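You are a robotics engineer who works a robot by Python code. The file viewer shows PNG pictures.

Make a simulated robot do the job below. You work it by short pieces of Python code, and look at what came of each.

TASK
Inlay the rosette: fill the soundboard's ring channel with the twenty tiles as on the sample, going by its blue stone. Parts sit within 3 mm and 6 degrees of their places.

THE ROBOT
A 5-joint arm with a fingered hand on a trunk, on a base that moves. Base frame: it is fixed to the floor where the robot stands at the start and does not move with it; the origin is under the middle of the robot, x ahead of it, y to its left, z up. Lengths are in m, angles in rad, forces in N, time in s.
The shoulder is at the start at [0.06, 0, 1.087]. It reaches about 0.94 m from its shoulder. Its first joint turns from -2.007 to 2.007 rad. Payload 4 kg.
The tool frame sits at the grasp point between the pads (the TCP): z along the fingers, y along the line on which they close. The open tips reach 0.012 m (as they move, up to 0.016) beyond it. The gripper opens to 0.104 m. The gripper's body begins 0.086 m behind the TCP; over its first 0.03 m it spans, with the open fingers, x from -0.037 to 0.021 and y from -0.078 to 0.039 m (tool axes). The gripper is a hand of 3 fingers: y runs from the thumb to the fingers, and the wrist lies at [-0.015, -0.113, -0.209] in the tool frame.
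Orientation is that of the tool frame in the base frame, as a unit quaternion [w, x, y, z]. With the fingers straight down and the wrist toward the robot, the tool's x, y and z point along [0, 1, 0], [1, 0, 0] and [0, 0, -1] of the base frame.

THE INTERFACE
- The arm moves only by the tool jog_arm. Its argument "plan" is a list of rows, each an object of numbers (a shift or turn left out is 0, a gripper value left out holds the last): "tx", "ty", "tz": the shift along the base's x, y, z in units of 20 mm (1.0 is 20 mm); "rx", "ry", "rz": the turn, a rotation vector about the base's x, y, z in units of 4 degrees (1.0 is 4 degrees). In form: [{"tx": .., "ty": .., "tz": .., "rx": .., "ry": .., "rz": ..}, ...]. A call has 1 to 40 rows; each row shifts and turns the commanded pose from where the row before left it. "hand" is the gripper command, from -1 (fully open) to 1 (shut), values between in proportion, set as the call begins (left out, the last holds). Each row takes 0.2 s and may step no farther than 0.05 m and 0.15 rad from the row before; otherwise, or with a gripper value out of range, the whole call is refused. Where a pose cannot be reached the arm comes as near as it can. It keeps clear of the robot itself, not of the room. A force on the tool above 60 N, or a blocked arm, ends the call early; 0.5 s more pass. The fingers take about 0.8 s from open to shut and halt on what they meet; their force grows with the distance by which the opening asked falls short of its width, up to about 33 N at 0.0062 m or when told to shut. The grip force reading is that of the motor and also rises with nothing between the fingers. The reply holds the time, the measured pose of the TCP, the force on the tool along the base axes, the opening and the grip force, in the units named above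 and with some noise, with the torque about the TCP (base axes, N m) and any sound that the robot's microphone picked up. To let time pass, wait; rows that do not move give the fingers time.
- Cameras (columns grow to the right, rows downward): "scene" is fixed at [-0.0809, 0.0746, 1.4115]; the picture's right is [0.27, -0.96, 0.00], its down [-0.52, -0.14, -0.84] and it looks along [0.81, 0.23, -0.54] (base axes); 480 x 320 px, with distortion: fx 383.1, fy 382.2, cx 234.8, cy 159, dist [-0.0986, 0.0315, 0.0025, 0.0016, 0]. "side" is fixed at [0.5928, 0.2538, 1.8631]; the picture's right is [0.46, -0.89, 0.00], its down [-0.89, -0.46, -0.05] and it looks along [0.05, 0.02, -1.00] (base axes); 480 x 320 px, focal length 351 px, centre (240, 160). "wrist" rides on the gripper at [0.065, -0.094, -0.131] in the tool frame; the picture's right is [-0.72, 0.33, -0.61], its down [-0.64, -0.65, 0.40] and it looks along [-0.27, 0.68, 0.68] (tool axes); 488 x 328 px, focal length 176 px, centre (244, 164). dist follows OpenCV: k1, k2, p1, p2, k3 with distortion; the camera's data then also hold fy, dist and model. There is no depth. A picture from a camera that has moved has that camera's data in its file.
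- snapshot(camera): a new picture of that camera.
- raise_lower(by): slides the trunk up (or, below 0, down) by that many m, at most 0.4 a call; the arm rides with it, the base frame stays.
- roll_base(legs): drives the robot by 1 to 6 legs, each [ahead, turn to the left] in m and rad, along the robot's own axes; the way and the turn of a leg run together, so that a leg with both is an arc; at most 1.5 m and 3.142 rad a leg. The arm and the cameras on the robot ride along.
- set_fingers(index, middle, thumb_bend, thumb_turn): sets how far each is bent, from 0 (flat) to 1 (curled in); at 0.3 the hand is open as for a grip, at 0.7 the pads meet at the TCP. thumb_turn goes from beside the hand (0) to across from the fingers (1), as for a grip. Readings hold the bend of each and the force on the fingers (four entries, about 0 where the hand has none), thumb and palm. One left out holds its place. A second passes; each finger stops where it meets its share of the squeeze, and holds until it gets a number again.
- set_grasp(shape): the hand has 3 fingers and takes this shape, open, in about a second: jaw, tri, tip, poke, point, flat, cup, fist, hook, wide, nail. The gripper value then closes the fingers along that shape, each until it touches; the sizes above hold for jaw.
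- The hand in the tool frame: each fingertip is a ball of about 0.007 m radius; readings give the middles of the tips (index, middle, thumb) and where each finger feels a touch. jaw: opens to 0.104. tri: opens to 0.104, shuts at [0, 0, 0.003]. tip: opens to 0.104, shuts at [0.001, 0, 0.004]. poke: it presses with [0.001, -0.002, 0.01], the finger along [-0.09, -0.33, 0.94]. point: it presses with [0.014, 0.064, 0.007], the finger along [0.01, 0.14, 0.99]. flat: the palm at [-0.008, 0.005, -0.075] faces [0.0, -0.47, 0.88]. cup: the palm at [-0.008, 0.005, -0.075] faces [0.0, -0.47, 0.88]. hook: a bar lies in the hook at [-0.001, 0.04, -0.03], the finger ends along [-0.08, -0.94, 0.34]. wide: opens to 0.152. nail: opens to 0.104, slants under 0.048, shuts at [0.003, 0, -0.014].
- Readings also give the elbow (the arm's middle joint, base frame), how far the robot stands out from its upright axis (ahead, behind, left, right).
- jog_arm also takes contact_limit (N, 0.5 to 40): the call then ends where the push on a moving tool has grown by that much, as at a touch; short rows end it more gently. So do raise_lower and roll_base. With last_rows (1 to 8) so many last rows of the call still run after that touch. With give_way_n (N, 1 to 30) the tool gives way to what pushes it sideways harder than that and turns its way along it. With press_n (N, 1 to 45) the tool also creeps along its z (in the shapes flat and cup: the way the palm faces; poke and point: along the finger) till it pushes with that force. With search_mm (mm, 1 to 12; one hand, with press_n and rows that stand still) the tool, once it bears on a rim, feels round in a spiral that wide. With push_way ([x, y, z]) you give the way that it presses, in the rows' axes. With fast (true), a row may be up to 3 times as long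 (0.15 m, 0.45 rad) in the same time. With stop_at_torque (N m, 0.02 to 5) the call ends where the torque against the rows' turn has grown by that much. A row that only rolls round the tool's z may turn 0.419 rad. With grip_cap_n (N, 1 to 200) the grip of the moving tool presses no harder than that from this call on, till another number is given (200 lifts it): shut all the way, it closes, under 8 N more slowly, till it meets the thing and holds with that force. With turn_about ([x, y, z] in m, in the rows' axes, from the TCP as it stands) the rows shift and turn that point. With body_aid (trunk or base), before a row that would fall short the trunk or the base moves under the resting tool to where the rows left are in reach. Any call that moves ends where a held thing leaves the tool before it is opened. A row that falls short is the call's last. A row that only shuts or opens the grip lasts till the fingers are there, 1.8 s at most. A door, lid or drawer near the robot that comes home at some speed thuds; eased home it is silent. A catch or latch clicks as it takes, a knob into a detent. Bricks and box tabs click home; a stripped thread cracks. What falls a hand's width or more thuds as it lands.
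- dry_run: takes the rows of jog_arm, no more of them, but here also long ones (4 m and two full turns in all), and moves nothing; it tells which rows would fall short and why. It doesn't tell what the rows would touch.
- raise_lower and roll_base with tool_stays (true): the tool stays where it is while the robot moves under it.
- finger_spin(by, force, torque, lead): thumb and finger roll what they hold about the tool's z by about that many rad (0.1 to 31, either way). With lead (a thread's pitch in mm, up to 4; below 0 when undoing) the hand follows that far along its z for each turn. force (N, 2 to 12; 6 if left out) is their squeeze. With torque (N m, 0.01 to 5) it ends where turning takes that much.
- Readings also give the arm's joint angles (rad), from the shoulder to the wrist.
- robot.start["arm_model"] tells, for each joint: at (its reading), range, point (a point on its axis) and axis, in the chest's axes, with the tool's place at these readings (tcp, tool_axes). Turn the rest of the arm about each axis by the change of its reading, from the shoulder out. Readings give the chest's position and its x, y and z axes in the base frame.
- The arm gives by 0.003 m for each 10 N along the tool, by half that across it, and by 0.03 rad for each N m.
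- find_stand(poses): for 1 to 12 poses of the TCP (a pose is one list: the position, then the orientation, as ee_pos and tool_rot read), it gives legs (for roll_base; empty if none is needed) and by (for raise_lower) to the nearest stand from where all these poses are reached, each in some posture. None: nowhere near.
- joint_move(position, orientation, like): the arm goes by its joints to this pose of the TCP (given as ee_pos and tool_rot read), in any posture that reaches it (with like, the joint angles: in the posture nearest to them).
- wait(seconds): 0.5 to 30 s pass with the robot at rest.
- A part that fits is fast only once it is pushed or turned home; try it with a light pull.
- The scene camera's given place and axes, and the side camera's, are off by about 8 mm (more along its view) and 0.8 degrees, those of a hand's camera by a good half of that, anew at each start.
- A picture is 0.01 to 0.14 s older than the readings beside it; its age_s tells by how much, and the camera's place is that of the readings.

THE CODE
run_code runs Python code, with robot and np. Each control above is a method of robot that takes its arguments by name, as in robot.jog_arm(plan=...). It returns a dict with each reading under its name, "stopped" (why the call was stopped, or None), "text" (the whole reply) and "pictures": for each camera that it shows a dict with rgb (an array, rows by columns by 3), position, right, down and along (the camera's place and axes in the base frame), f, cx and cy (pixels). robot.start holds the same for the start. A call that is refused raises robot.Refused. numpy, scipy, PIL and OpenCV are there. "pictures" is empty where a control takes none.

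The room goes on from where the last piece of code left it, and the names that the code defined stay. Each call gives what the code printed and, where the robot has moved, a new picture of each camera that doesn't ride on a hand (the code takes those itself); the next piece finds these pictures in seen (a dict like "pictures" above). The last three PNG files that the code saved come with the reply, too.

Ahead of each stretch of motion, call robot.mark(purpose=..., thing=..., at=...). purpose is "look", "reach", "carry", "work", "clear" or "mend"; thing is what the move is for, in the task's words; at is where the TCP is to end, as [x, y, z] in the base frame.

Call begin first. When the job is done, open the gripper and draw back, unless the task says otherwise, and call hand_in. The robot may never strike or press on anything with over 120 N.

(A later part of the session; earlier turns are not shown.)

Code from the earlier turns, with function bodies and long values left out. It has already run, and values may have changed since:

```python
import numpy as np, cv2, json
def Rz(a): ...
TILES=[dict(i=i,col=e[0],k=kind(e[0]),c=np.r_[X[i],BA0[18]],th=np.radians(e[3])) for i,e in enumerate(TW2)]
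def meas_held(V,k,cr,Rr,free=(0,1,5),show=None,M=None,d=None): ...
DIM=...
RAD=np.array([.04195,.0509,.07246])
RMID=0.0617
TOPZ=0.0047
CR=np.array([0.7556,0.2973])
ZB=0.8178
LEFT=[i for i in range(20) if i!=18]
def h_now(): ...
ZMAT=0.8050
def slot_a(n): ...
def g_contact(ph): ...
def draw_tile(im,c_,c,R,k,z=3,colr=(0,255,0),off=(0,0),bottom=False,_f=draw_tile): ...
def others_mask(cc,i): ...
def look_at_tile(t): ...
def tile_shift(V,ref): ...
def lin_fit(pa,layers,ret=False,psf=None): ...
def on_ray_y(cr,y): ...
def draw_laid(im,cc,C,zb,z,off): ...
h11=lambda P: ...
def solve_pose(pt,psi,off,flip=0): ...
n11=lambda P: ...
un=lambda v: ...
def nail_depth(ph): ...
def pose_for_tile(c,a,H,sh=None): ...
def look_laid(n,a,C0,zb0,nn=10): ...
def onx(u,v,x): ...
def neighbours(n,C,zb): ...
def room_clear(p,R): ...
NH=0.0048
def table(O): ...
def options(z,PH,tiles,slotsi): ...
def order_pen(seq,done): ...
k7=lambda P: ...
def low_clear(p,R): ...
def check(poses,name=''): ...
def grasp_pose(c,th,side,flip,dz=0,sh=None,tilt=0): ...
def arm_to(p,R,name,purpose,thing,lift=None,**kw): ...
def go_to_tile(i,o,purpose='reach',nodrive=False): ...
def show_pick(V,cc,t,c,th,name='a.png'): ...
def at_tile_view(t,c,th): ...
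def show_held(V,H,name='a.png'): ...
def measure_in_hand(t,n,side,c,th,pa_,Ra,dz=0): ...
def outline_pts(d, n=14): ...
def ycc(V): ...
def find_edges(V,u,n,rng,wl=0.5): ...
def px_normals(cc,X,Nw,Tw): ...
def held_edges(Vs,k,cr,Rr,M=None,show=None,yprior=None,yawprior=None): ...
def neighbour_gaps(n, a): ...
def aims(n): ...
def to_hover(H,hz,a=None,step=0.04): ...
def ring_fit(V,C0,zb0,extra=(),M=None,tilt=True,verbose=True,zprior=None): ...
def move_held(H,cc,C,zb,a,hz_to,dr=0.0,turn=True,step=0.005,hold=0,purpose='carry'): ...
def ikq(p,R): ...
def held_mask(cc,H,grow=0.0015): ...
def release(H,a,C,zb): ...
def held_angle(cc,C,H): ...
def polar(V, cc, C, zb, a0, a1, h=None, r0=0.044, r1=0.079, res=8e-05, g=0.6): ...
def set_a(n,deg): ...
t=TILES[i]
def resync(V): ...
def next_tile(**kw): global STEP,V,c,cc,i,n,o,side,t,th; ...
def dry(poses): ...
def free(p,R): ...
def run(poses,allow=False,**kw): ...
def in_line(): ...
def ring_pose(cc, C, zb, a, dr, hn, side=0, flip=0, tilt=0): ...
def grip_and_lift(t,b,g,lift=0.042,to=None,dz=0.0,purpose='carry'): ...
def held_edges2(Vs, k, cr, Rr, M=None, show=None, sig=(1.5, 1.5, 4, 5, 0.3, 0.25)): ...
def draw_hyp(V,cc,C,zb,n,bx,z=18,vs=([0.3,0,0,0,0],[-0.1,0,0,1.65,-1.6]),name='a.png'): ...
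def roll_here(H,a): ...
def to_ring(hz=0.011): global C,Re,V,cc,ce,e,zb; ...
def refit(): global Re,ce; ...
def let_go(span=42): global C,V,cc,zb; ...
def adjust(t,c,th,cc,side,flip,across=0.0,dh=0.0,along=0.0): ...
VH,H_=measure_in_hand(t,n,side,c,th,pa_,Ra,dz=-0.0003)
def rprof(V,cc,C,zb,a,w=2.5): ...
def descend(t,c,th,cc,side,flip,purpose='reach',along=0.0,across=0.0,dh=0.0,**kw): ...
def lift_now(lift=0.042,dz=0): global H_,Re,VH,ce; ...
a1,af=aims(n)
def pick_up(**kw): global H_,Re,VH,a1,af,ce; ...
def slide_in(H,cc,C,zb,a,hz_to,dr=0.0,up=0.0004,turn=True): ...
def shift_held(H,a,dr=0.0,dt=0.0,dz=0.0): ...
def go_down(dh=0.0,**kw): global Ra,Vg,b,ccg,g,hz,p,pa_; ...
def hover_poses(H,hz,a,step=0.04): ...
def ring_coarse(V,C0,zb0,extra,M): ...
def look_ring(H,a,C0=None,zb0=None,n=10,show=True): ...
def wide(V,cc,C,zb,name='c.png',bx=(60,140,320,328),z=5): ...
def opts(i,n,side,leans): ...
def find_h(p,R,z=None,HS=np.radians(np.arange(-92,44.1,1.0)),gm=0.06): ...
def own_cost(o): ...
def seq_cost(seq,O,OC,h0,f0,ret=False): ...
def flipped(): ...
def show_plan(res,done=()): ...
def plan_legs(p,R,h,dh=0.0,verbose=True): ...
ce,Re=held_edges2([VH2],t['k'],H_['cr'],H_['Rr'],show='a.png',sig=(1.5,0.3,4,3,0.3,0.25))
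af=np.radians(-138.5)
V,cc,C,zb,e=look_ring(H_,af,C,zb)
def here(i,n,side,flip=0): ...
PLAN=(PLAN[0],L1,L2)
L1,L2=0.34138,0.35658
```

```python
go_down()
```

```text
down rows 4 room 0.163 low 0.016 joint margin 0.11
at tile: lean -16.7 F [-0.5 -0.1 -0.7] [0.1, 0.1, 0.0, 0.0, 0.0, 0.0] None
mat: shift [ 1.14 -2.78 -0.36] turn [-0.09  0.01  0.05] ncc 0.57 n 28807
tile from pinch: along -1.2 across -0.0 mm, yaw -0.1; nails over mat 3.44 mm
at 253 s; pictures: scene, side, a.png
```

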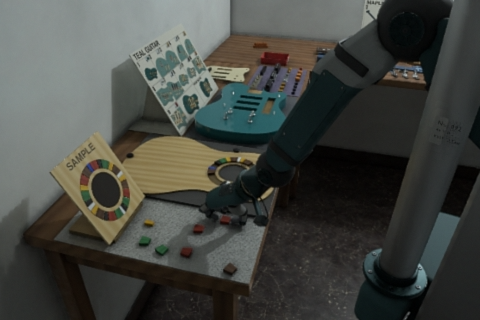

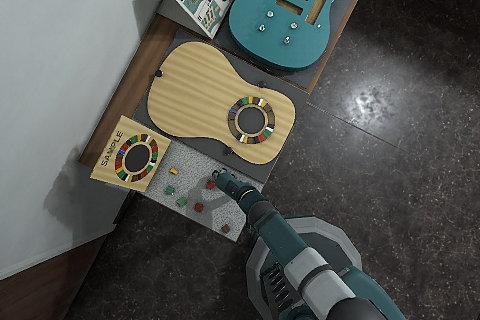

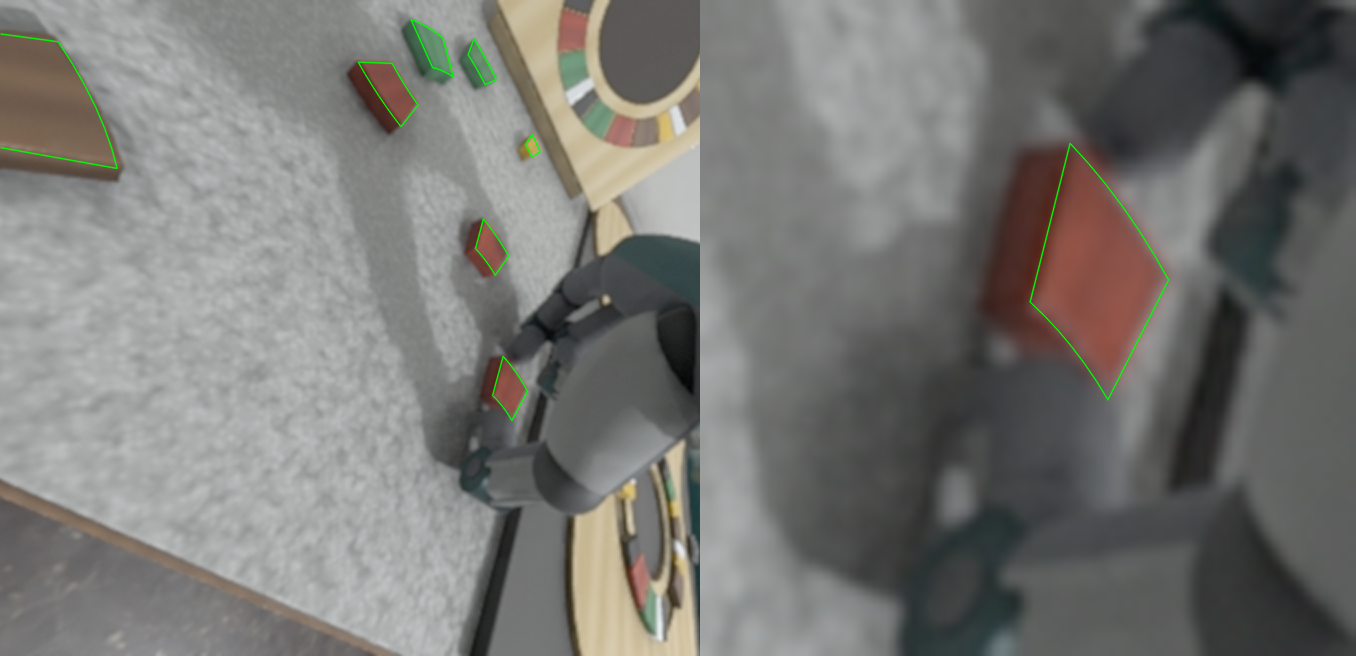

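```python
pick_up()
```

```text
gripped: spacing 32.9 [5.8, 0.0, 0.0, 0.0, 5.9, 0.0] [[0.0028, 0.0141, -0.0124], [0.0019, -0.0188, -0.015]] [[0.0007, 0.0089, -0.0113], None, [0.0011, -0.0124, -0.0106]] [-0.1 -0.6  0.9]
lift rows 5 room 0.163 low 0.023 joint margin 0.11
lifted: spacing 32.2 [5.6, 0.1, 0.0, 0.0, 5.4, 0.0] [[0.0028, 0.0141, -0.0124], [0.0033, -0.0181, -0.0137]] [[0.0016, 0.0091, -0.0109], None, [0.0008, -0.0122, -0.0095]]
in hand: before [-0.2  1.8 -8.4] fit [-0.48  3.39 -8.27] yaw change -2.4 sd [0.14 0.09 0.13] yaw to pinch -2.5
edges2: n 26 c [-0.78  2.87 -8.21] yaw 0.5 roll -1.2 grow 0.61 px sd [0.51 0.4  1.28 4.   0.38 0.37] rms 0.19
aims [75.3 75.3] [np.float64(1.433769486599716), np.float64(1.433769486599715)]
from here: roll -1.0 deg, margin 0.32 [-1.47  1.09  1.15  0.2  -0.47]
at 256 s; pictures: scene, side, b.png, a.png
```

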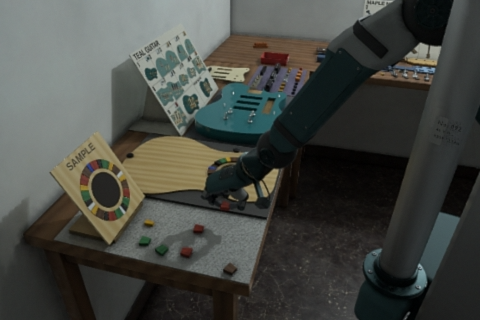

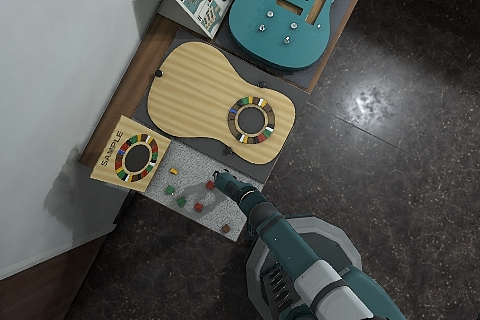

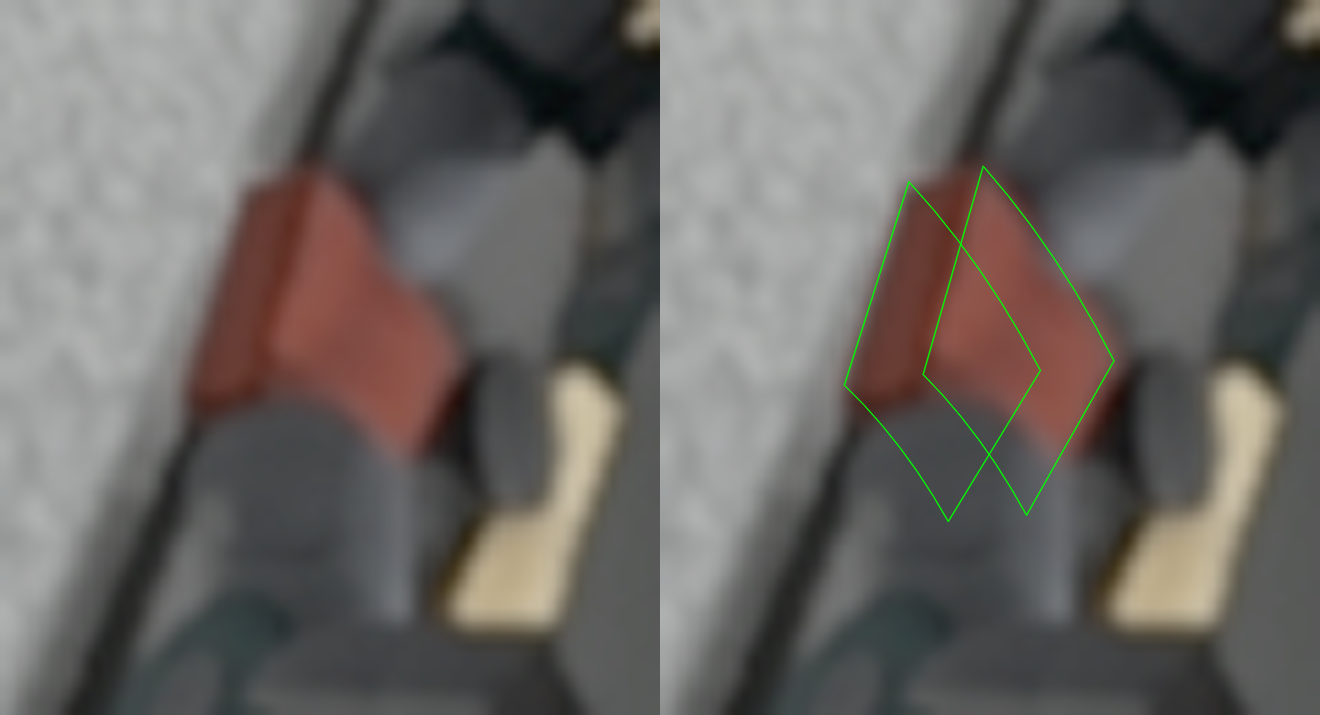

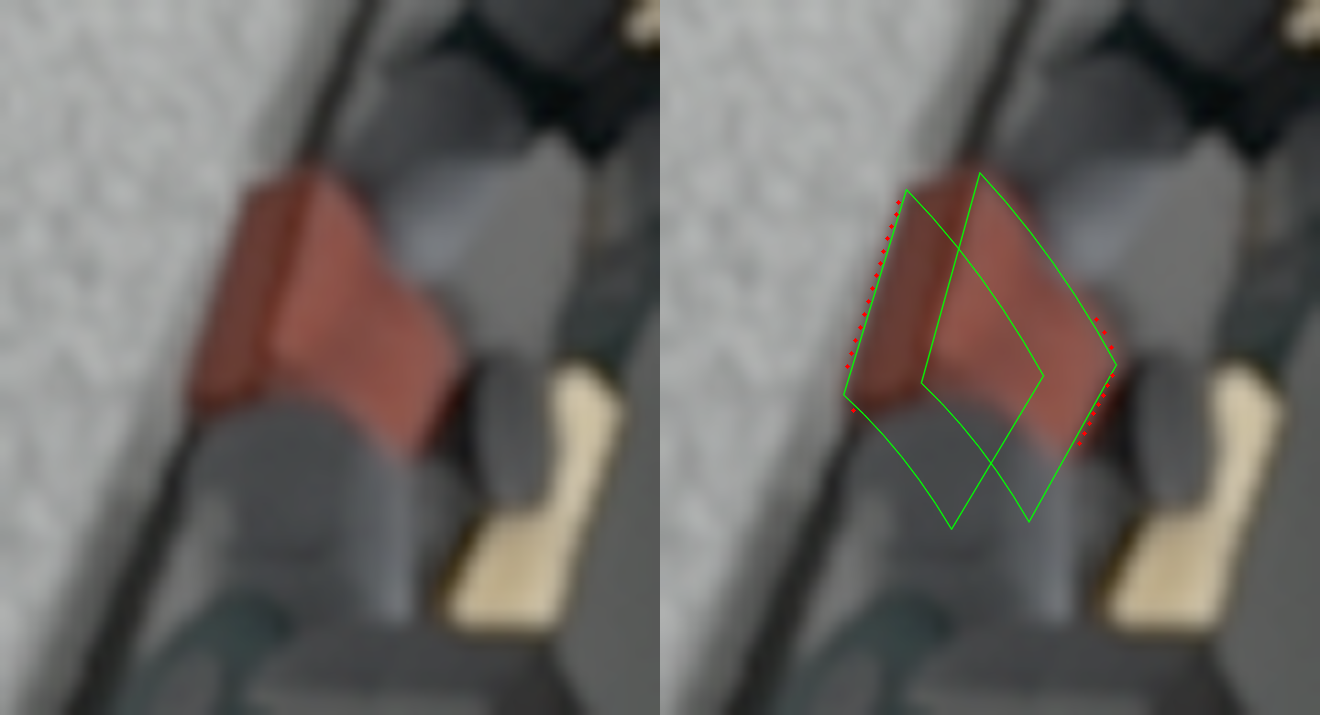

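```python
H_['cr']=(H_['cr']+ce)/2; resync(VH); to_ring(0.014)
```

```text
tile roll -0.9 deg
carry rows 7 room 0.122 low 0.041 joint margin 0.14
[5.6, 0.1, 0.0, 0.0, 5.4, 0.0] [[0.0028, 0.0141, -0.0124], [0.0034, -0.0176, -0.0148]] [[0.0004, 0.0094, -0.0103], None, [0.0016, -0.0118, -0.0103]]
ring [754.84 299.07 819.98  -0.09   0.16] n 292 mad 0.099 sd [0.03 0.03 0.12 0.09 0.09]
tile off: radial -1.38 tang -4.55 mm, yaw -0.7 deg, bottom over board 15.23 mm, tilt [ 0.  -0.5]
edges2: n 27 c [-0.01  2.81 -8.4 ] yaw 0.8 roll -2.5 grow 0.03 px sd [0.56 0.41 1.69 3.89 0.38 0.34] rms 0.16
at 257 s; pictures: scene, side, a.png, b.png
```

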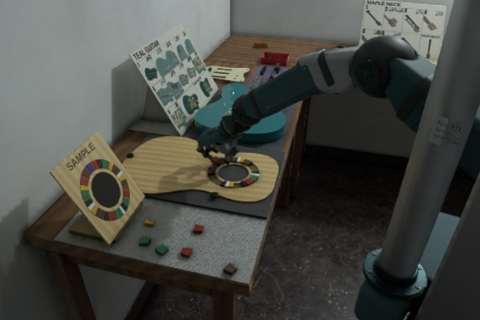

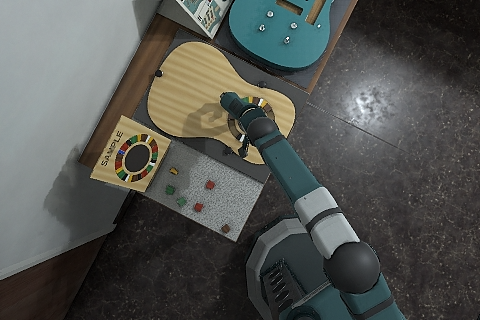

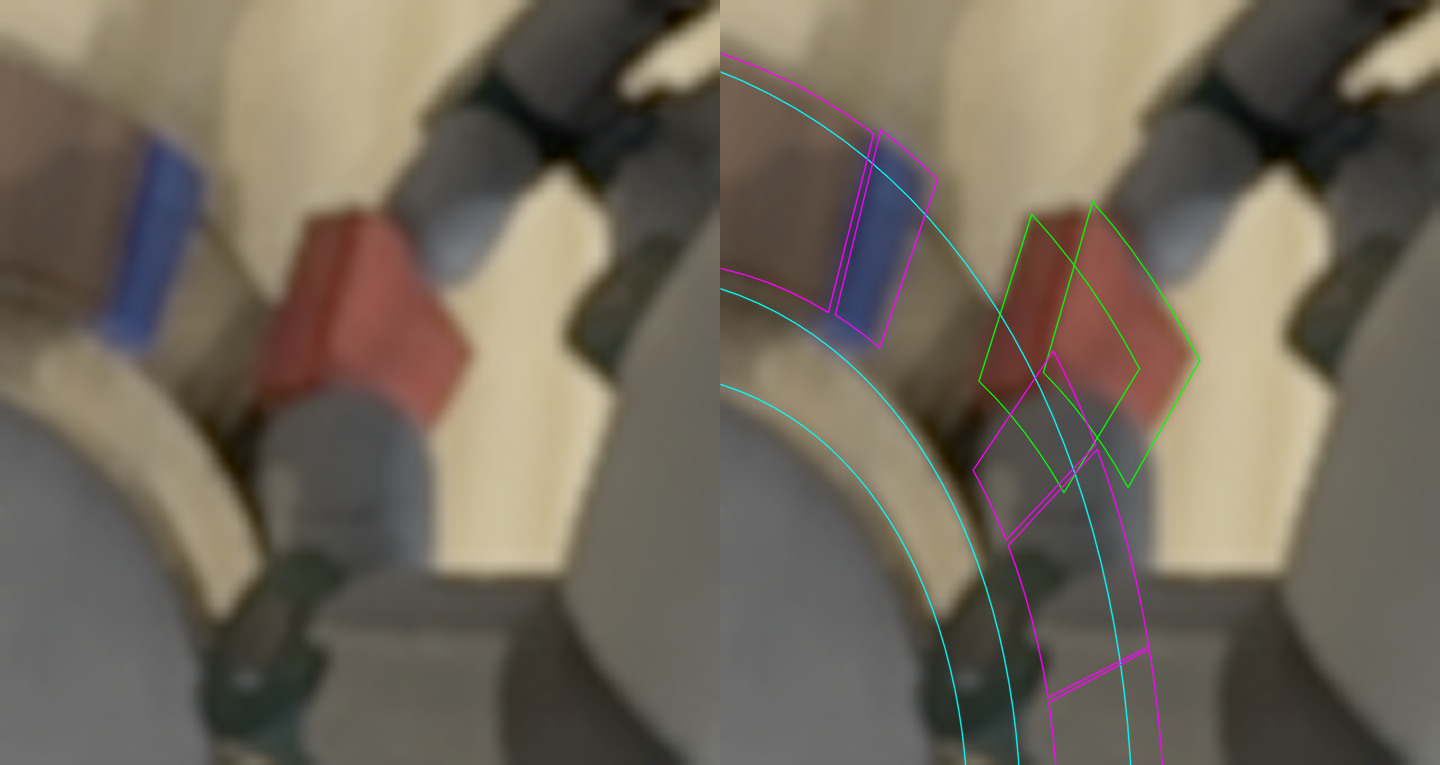

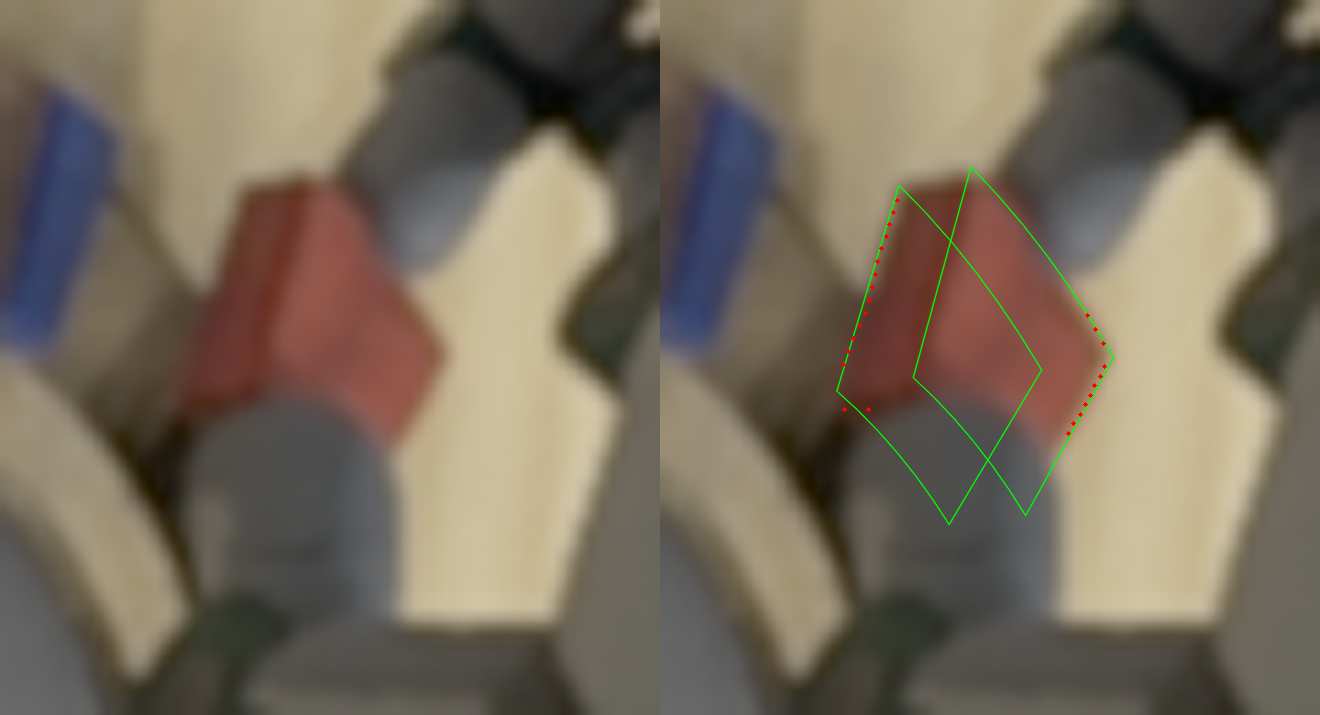

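```python
o_=meas_held(V,t['k'],H_['cr'],H_['Rr']); print((o_[0]*1e3).round(2),o_[2],o_[3],(H_['cr']*1e3).round(2))
Ht=dict(H_,cr=o_[0],Rr=o_[1]); show_held(V,Ht,'b.png')
```

```text
[-0.09  3.6  -8.4 ] [ 0.4435  0.5848 -0.1014] [0.1116 0.0847 0.1055] [-0.63  3.13 -8.24]
at 257 s; pictures: b.png
```

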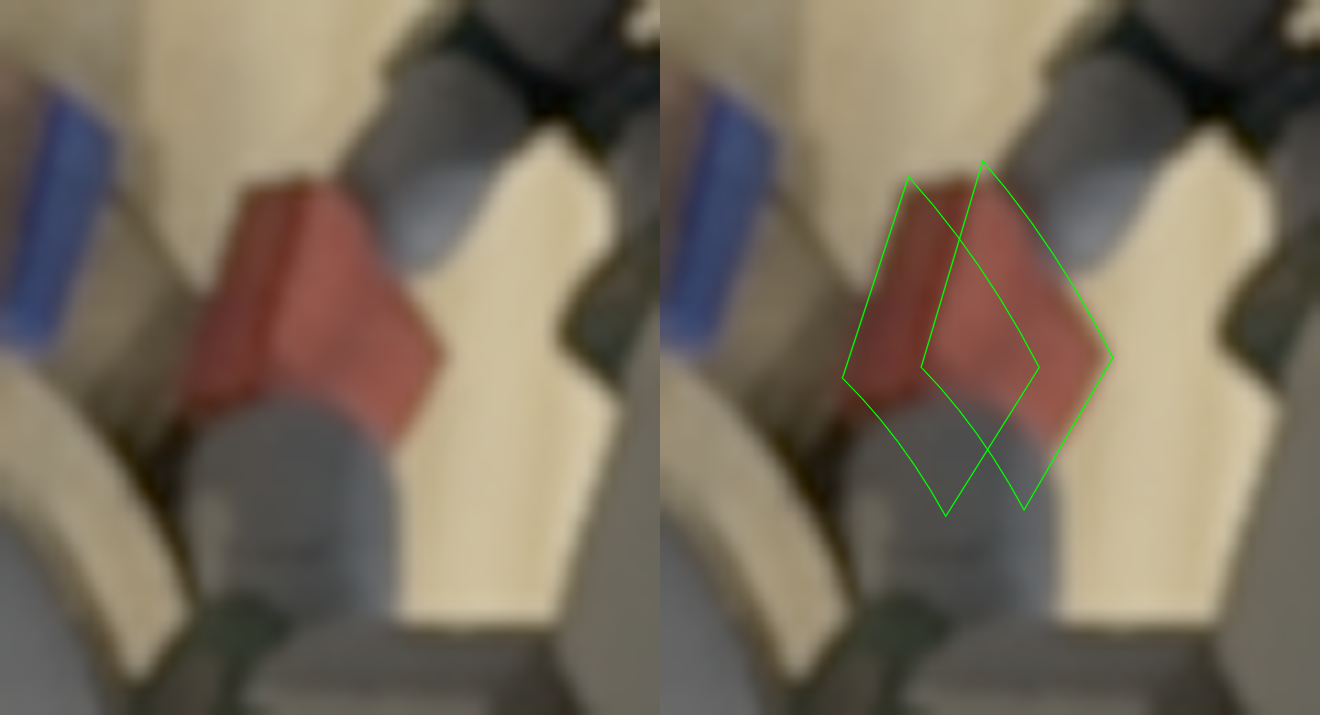

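```python
H_['cr']=np.array([-0.0001,0.00275,-0.0084]); H_['Rr']=H_['Rr']@Rz(np.radians(0.8))
move_held(H_,cc,C,zb,a1,0.0072,dr=0.0008); V,cc,C,zb,e=look_ring(H_,af,C,zb); refit()
```

```text
tile off: radial -2.58 tang -4.00 mm, yaw 0.1 deg, bottom over board 15.23 mm, tilt [ 0.  -0.5]
moved 4 rows; F [0.3 0.3 0.3] [5.7, 0.0, 0.1, 0.0, 5.6, 0.0] [[0.0028, 0.0141, -0.0124], [0.0034, -0.0176, -0.0148]] [[0.0014, 0.0098, -0.0105], None, [0.0021, -0.012, -0.0095]]
ring [754.75 298.68 819.22   0.25  -0.17] n 231 mad 0.089 sd [0.06 0.04 0.17 0.14 0.1 ]
tile off: radial 0.48 tang 1.92 mm, yaw 0.3 deg, bottom over board 5.89 mm, tilt [ 0.6 -0.5]
edges2: n 27 c [ 0.23  2.48 -8.5 ] yaw 0.3 roll -1.9 grow 0.29 px sd [0.5  0.4  1.32 4.41 0.38 0.4 ] rms 0.14
at 258 s; pictures: scene, side, a.png, b.png
```

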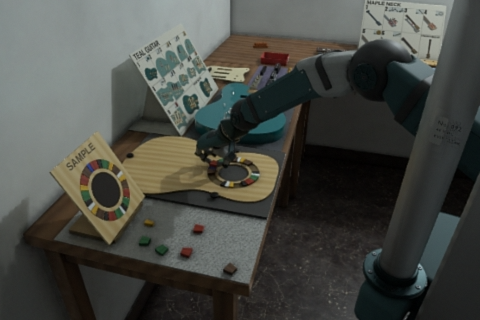

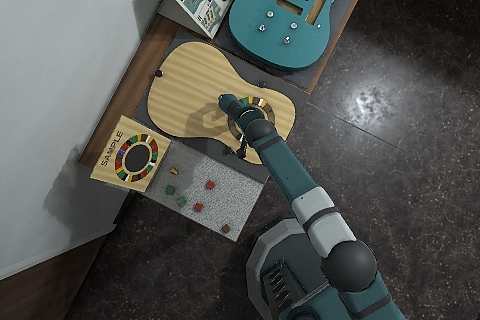

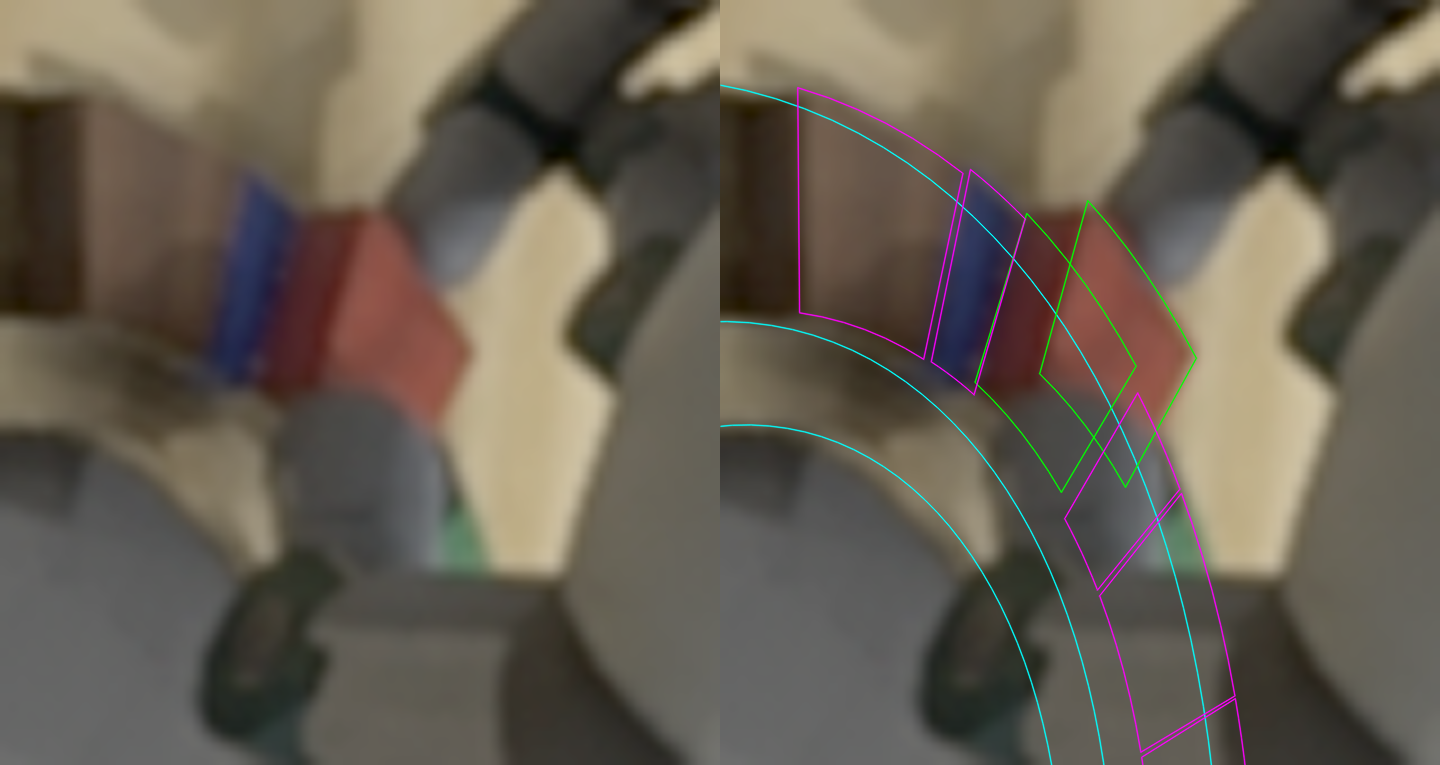

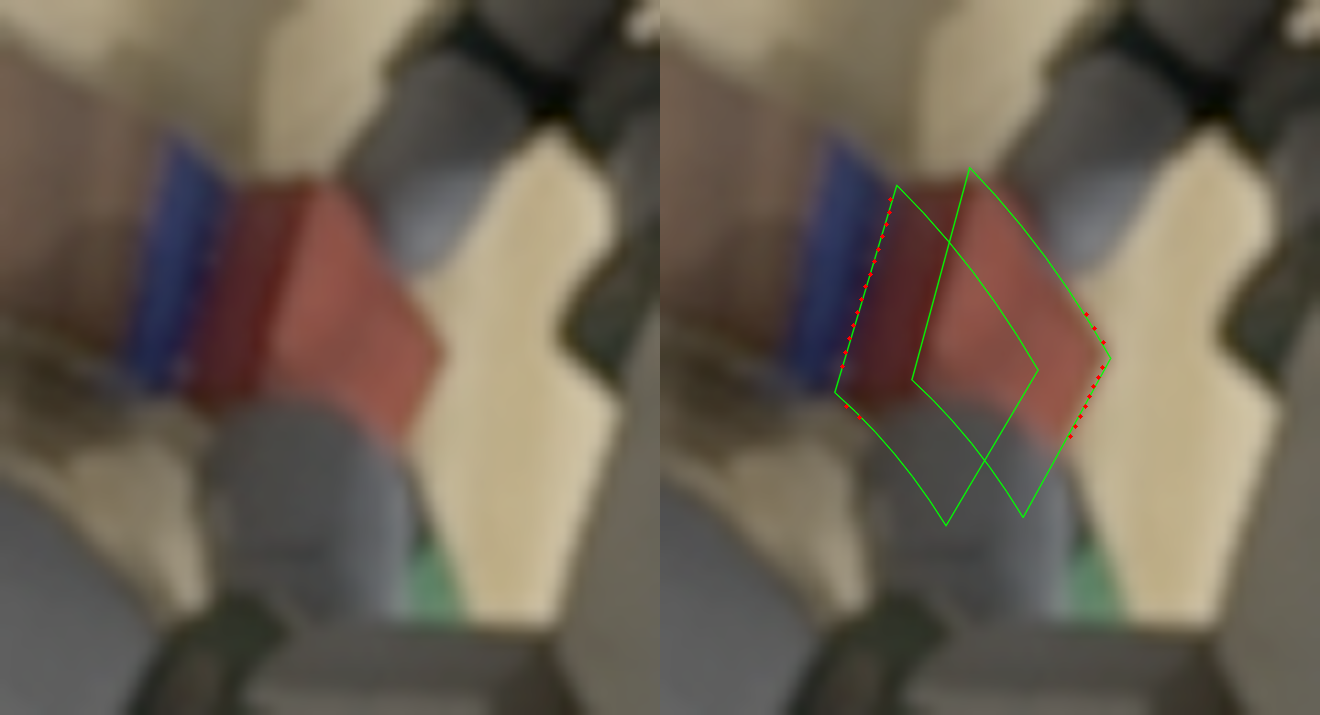

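```python
print(TOPZ)
H_['cr']=np.array([0.0001,0.0026,-0.00845])
slide_in(H_,cc,C,zb,af,0.0018,dr=0.0003,up=0.0,turn=False); V,cc,C,zb,e=look_ring(H_,af,C,zb); refit()
```

```text
0.0047
tile off: radial 0.03 tang 2.12 mm, yaw 0.3 deg, bottom over board 5.88 mm, tilt [ 0.6 -0.5]
F [ 3.3 -0.9  2.6] [6.1, 0.0, 0.0, 0.0, 6.5, 0.0] [[0.0028, 0.0141, -0.0124], [0.0019, -0.0167, -0.0156]] [[0.0006, 0.0095, -0.0109], None, [0.001, -0.0118, -0.0097]]
ring [754.59 299.69 818.59   0.18  -0.12] n 226 mad 0.084 sd [0.06 0.05 0.16 0.14 0.1 ]
tile off: radial 1.07 tang 0.63 mm, yaw 0.2 deg, bottom over board 2.62 mm, tilt [ 0.6 -0.4]
edges2: n 26 c [-1.48  3.26 -8.11] yaw 1.6 roll -0.5 grow -0.09 px sd [0.57 0.45 1.5  2.76 0.42 0.26] rms 0.15
at 260 s; pictures: scene, side, a.png, b.png
```

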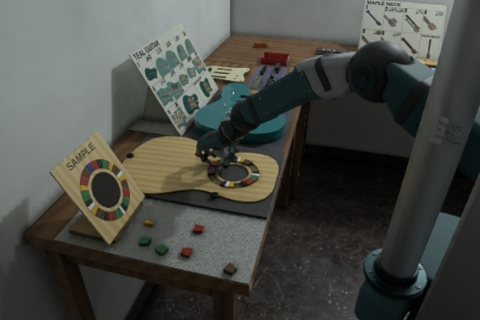

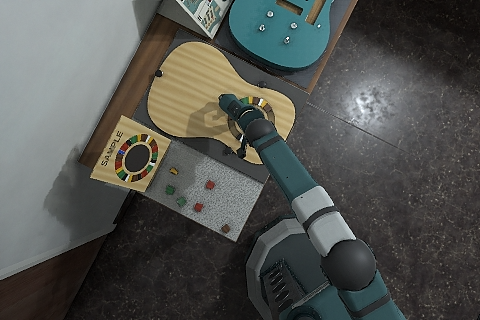

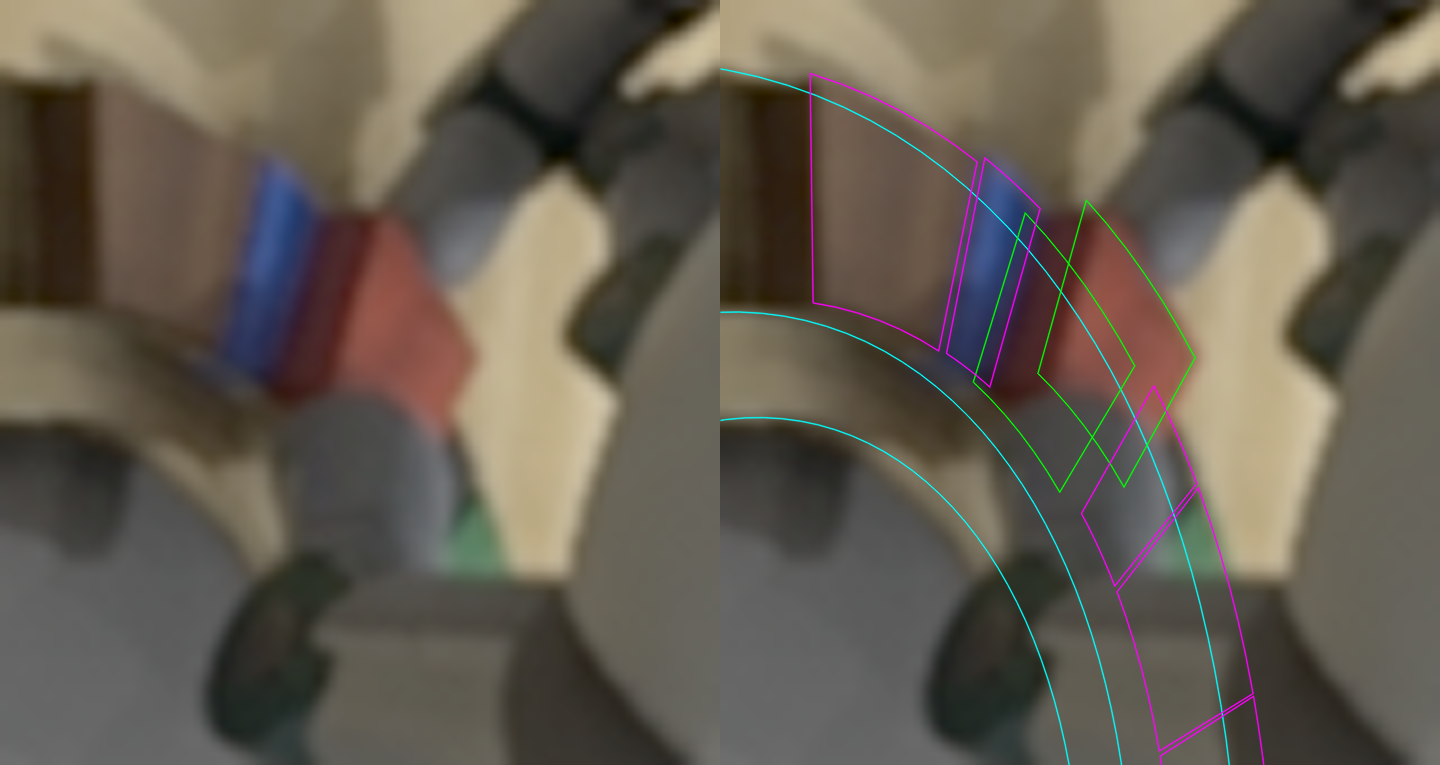

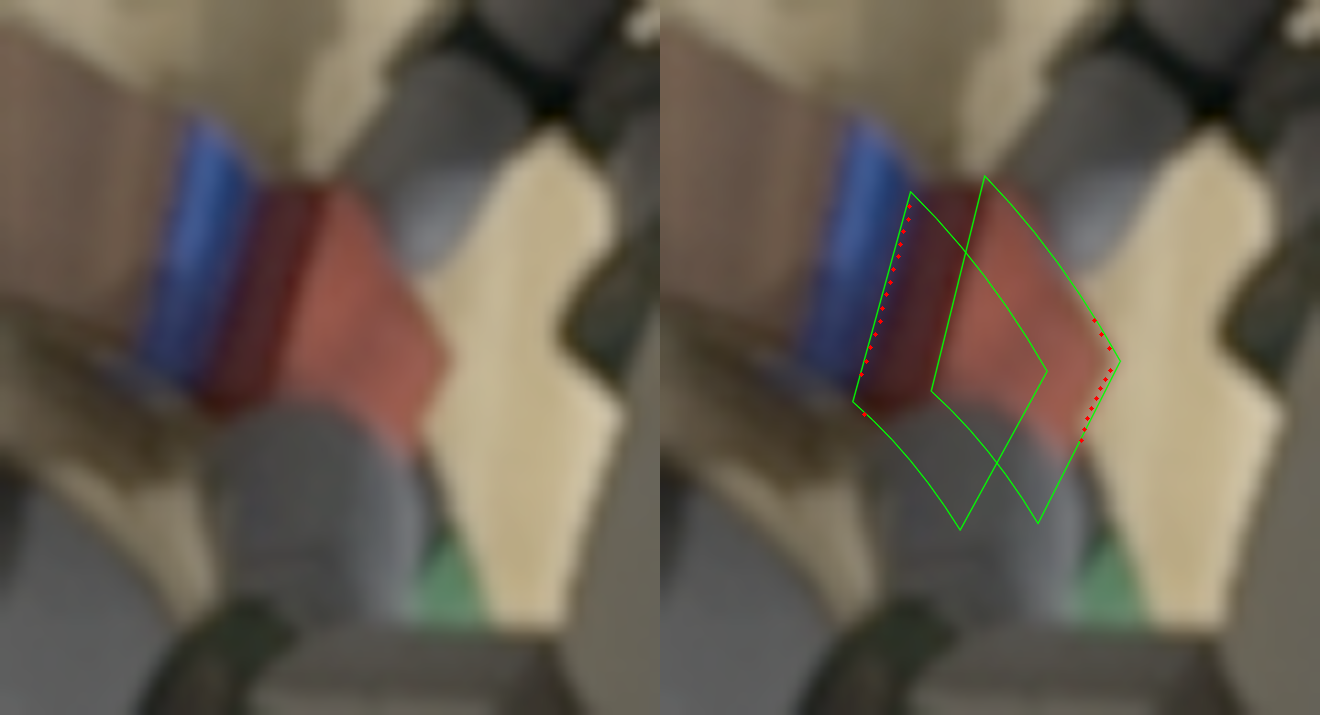

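```python
shift_held(H_,af,dr=-0.0005,dt=-0.0013); V,cc,C,zb,e=look_ring(H_,af,C,zb); refit()
```

```text
F [ 0.2  0.8 -0.5] [5.5, 0.1, 0.0, 0.0, 5.5, 0.0] [[0.0028, 0.0141, -0.0124], [0.0019, -0.0167, -0.0156]] [[0.003, 0.0091, -0.0124], None, [0.0009, -0.0117, -0.0095]]
ring [755.29 299.64 818.71   0.23   0.02] n 224 mad 0.083 sd [0.06 0.05 0.17 0.14 0.08]
tile off: radial 0.40 tang 0.61 mm, yaw 0.2 deg, bottom over board 1.26 mm, tilt [ 0.6 -0.4]
edges2: n 28 c [-2.97  4.02 -7.64] yaw 2.4 roll 0.8 grow -0.34 px sd [0.56 0.45 1.71 2.71 0.41 0.27] rms 0.25
at 260 s; pictures: scene, side, a.png, b.png
```

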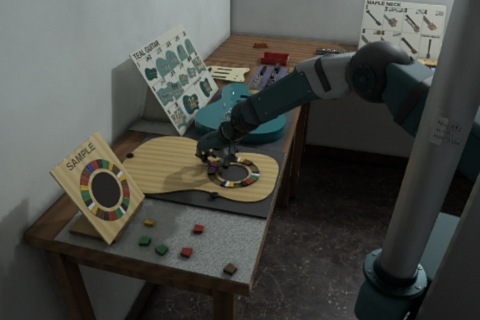

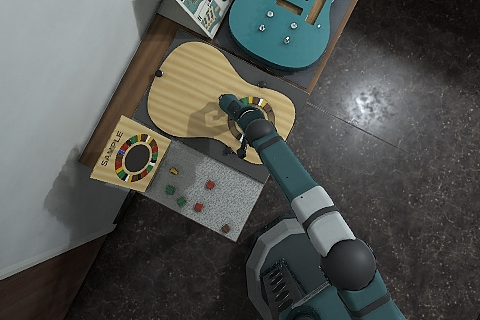

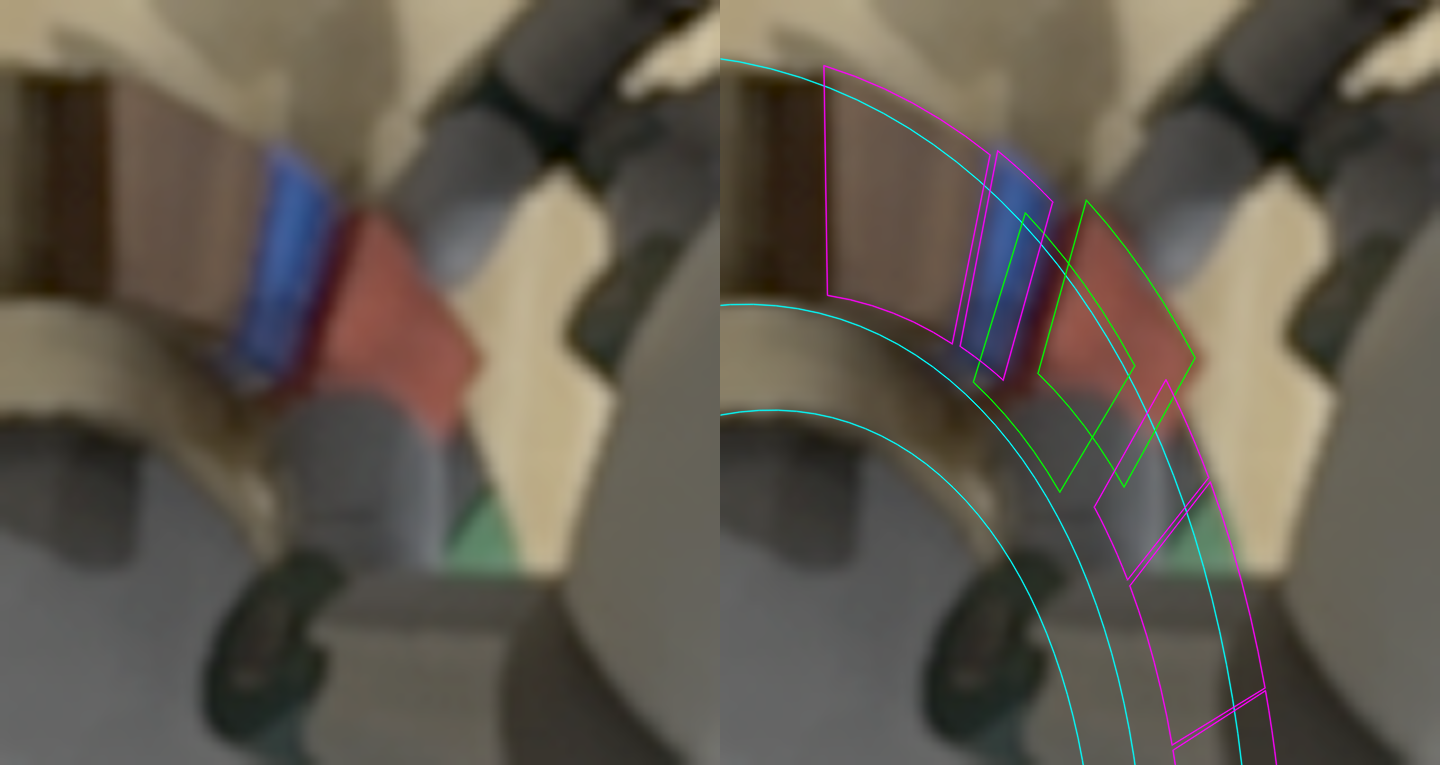

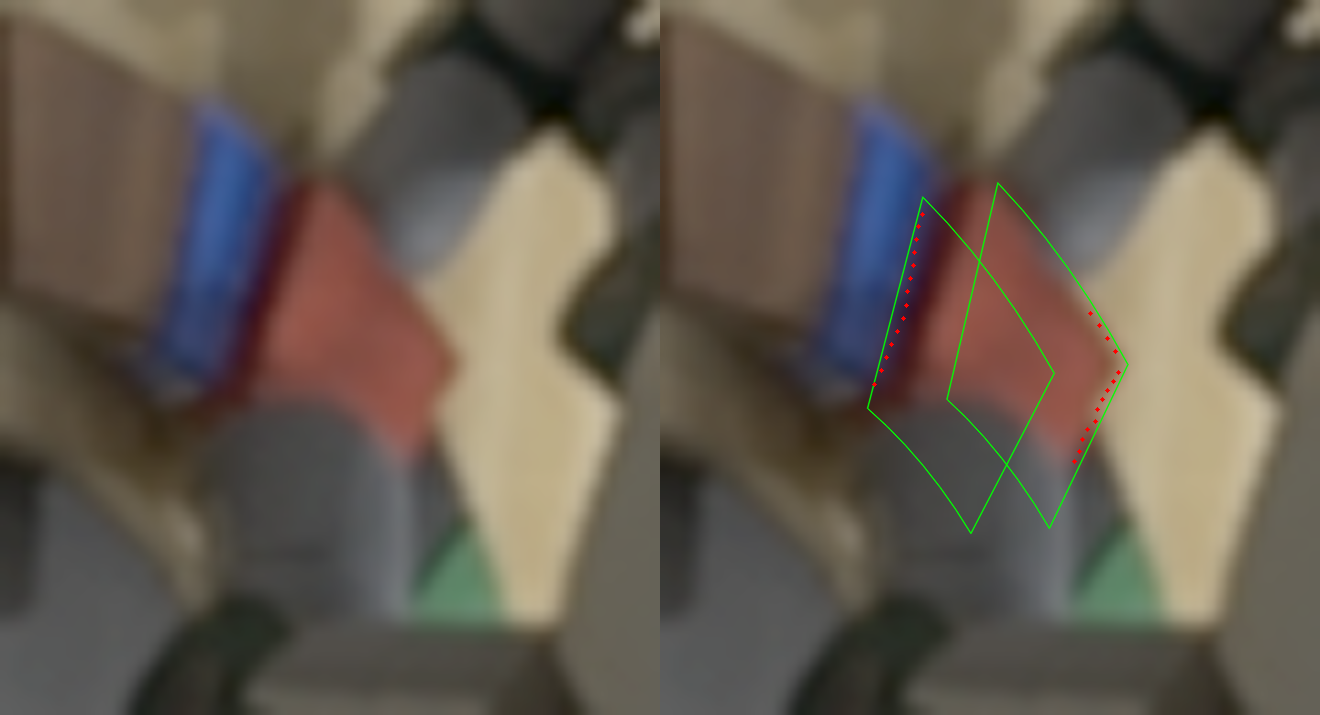

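```python
H_['cr']=np.array([-0.0007,0.0028,-0.0084])
move_held(H_,cc,C,zb,af,-0.002,turn=False); V,cc,C,zb,e=look_ring(H_,af,C,zb)
```

```text
tile off: radial 0.62 tang -0.16 mm, yaw 0.2 deg, bottom over board 1.44 mm, tilt [ 0.6 -0.4]
moved 3 rows; F [-0.7 -0.5  2.7] [5.9, 0.0, 0.1, 0.1, 7.3, 0.1] [[0.0028, 0.0141, -0.0124], [0.0019, -0.0167, -0.0156]] [[0.0025, 0.0086, -0.011], None, [0.0023, -0.0129, -0.0099]]
ring [754.1  300.72 819.68   0.2   -0.14] n 226 mad 0.09 sd [0.06 0.05 0.16 0.13 0.09]
tile off: radial 0.30 tang -1.83 mm, yaw 0.2 deg, bottom over board 0.12 mm, tilt [ 0.5 -0.5]
at 261 s; pictures: scene, side, a.png
```

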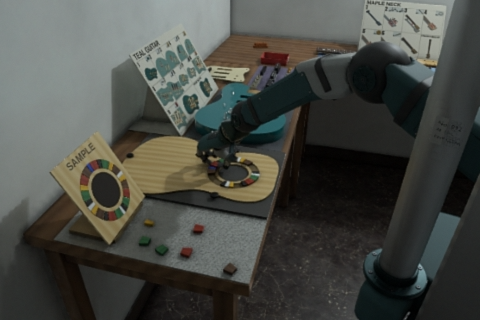

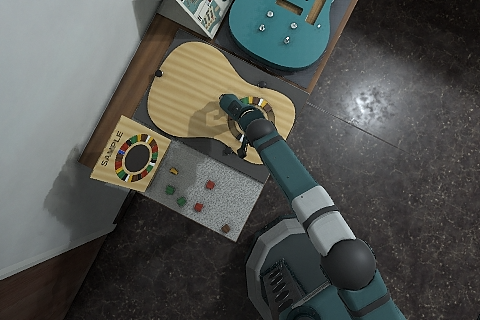

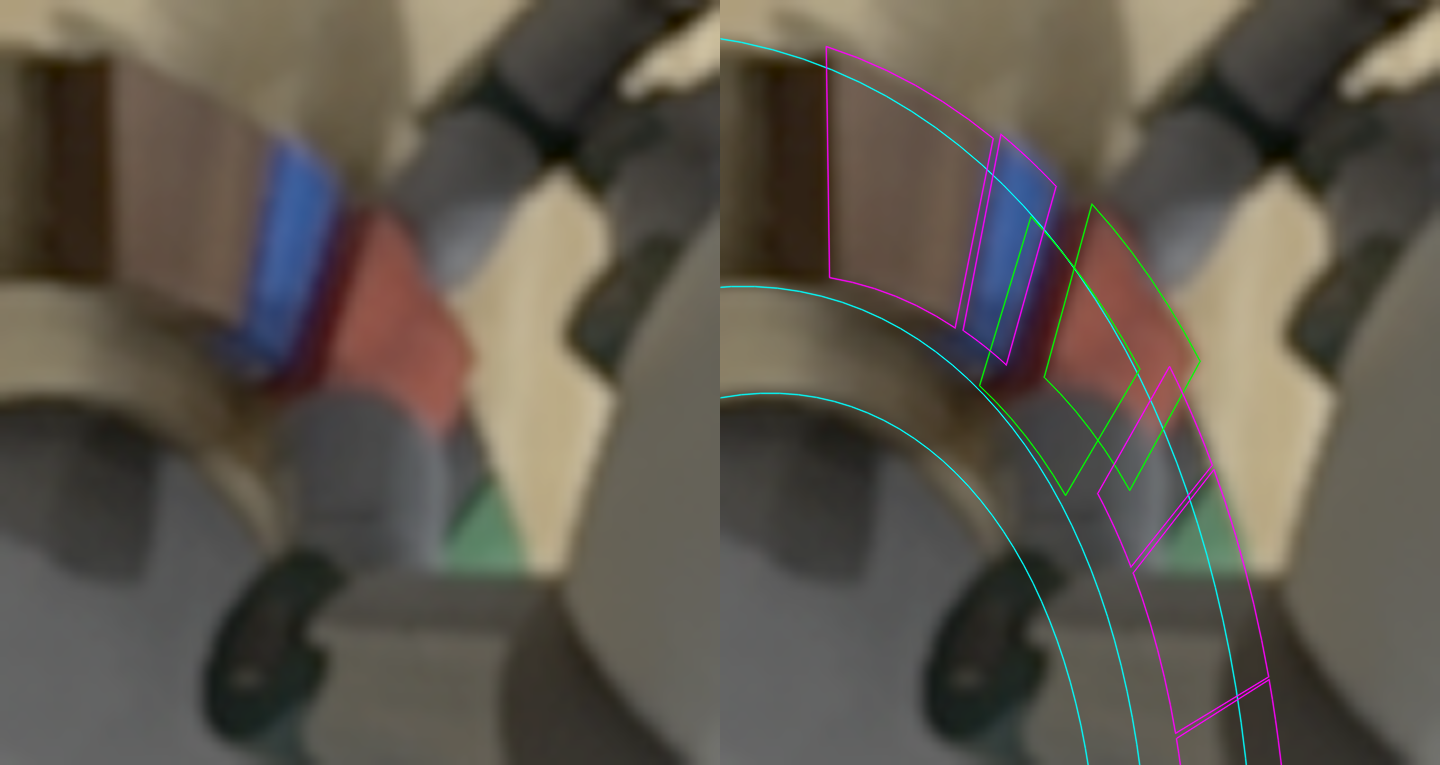

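```python
shift_held(H_,af,dr=0.0012,dt=0.0006); V,cc,C,zb,e=look_ring(H_,af,C,zb)
```

```text
F [-0.4  0.4  0.1] [5.6, 0.1, 0.1, 0.0, 5.5, 0.0] [[0.0028, 0.0141, -0.0124], [0.0019, -0.0167, -0.0156]] [[0.003, 0.0088, -0.0115], None, [0.0019, -0.012, -0.0101]]
ring [755.66 298.71 819.83   0.11  -0.04] n 217 mad 0.096 sd [0.07 0.05 0.16 0.13 0.09]
tile off: radial 1.73 tang -1.20 mm, yaw 0.3 deg, bottom over board -1.76 mm, tilt [ 0.4 -0.5]
at 262 s; pictures: scene, side, a.png
```

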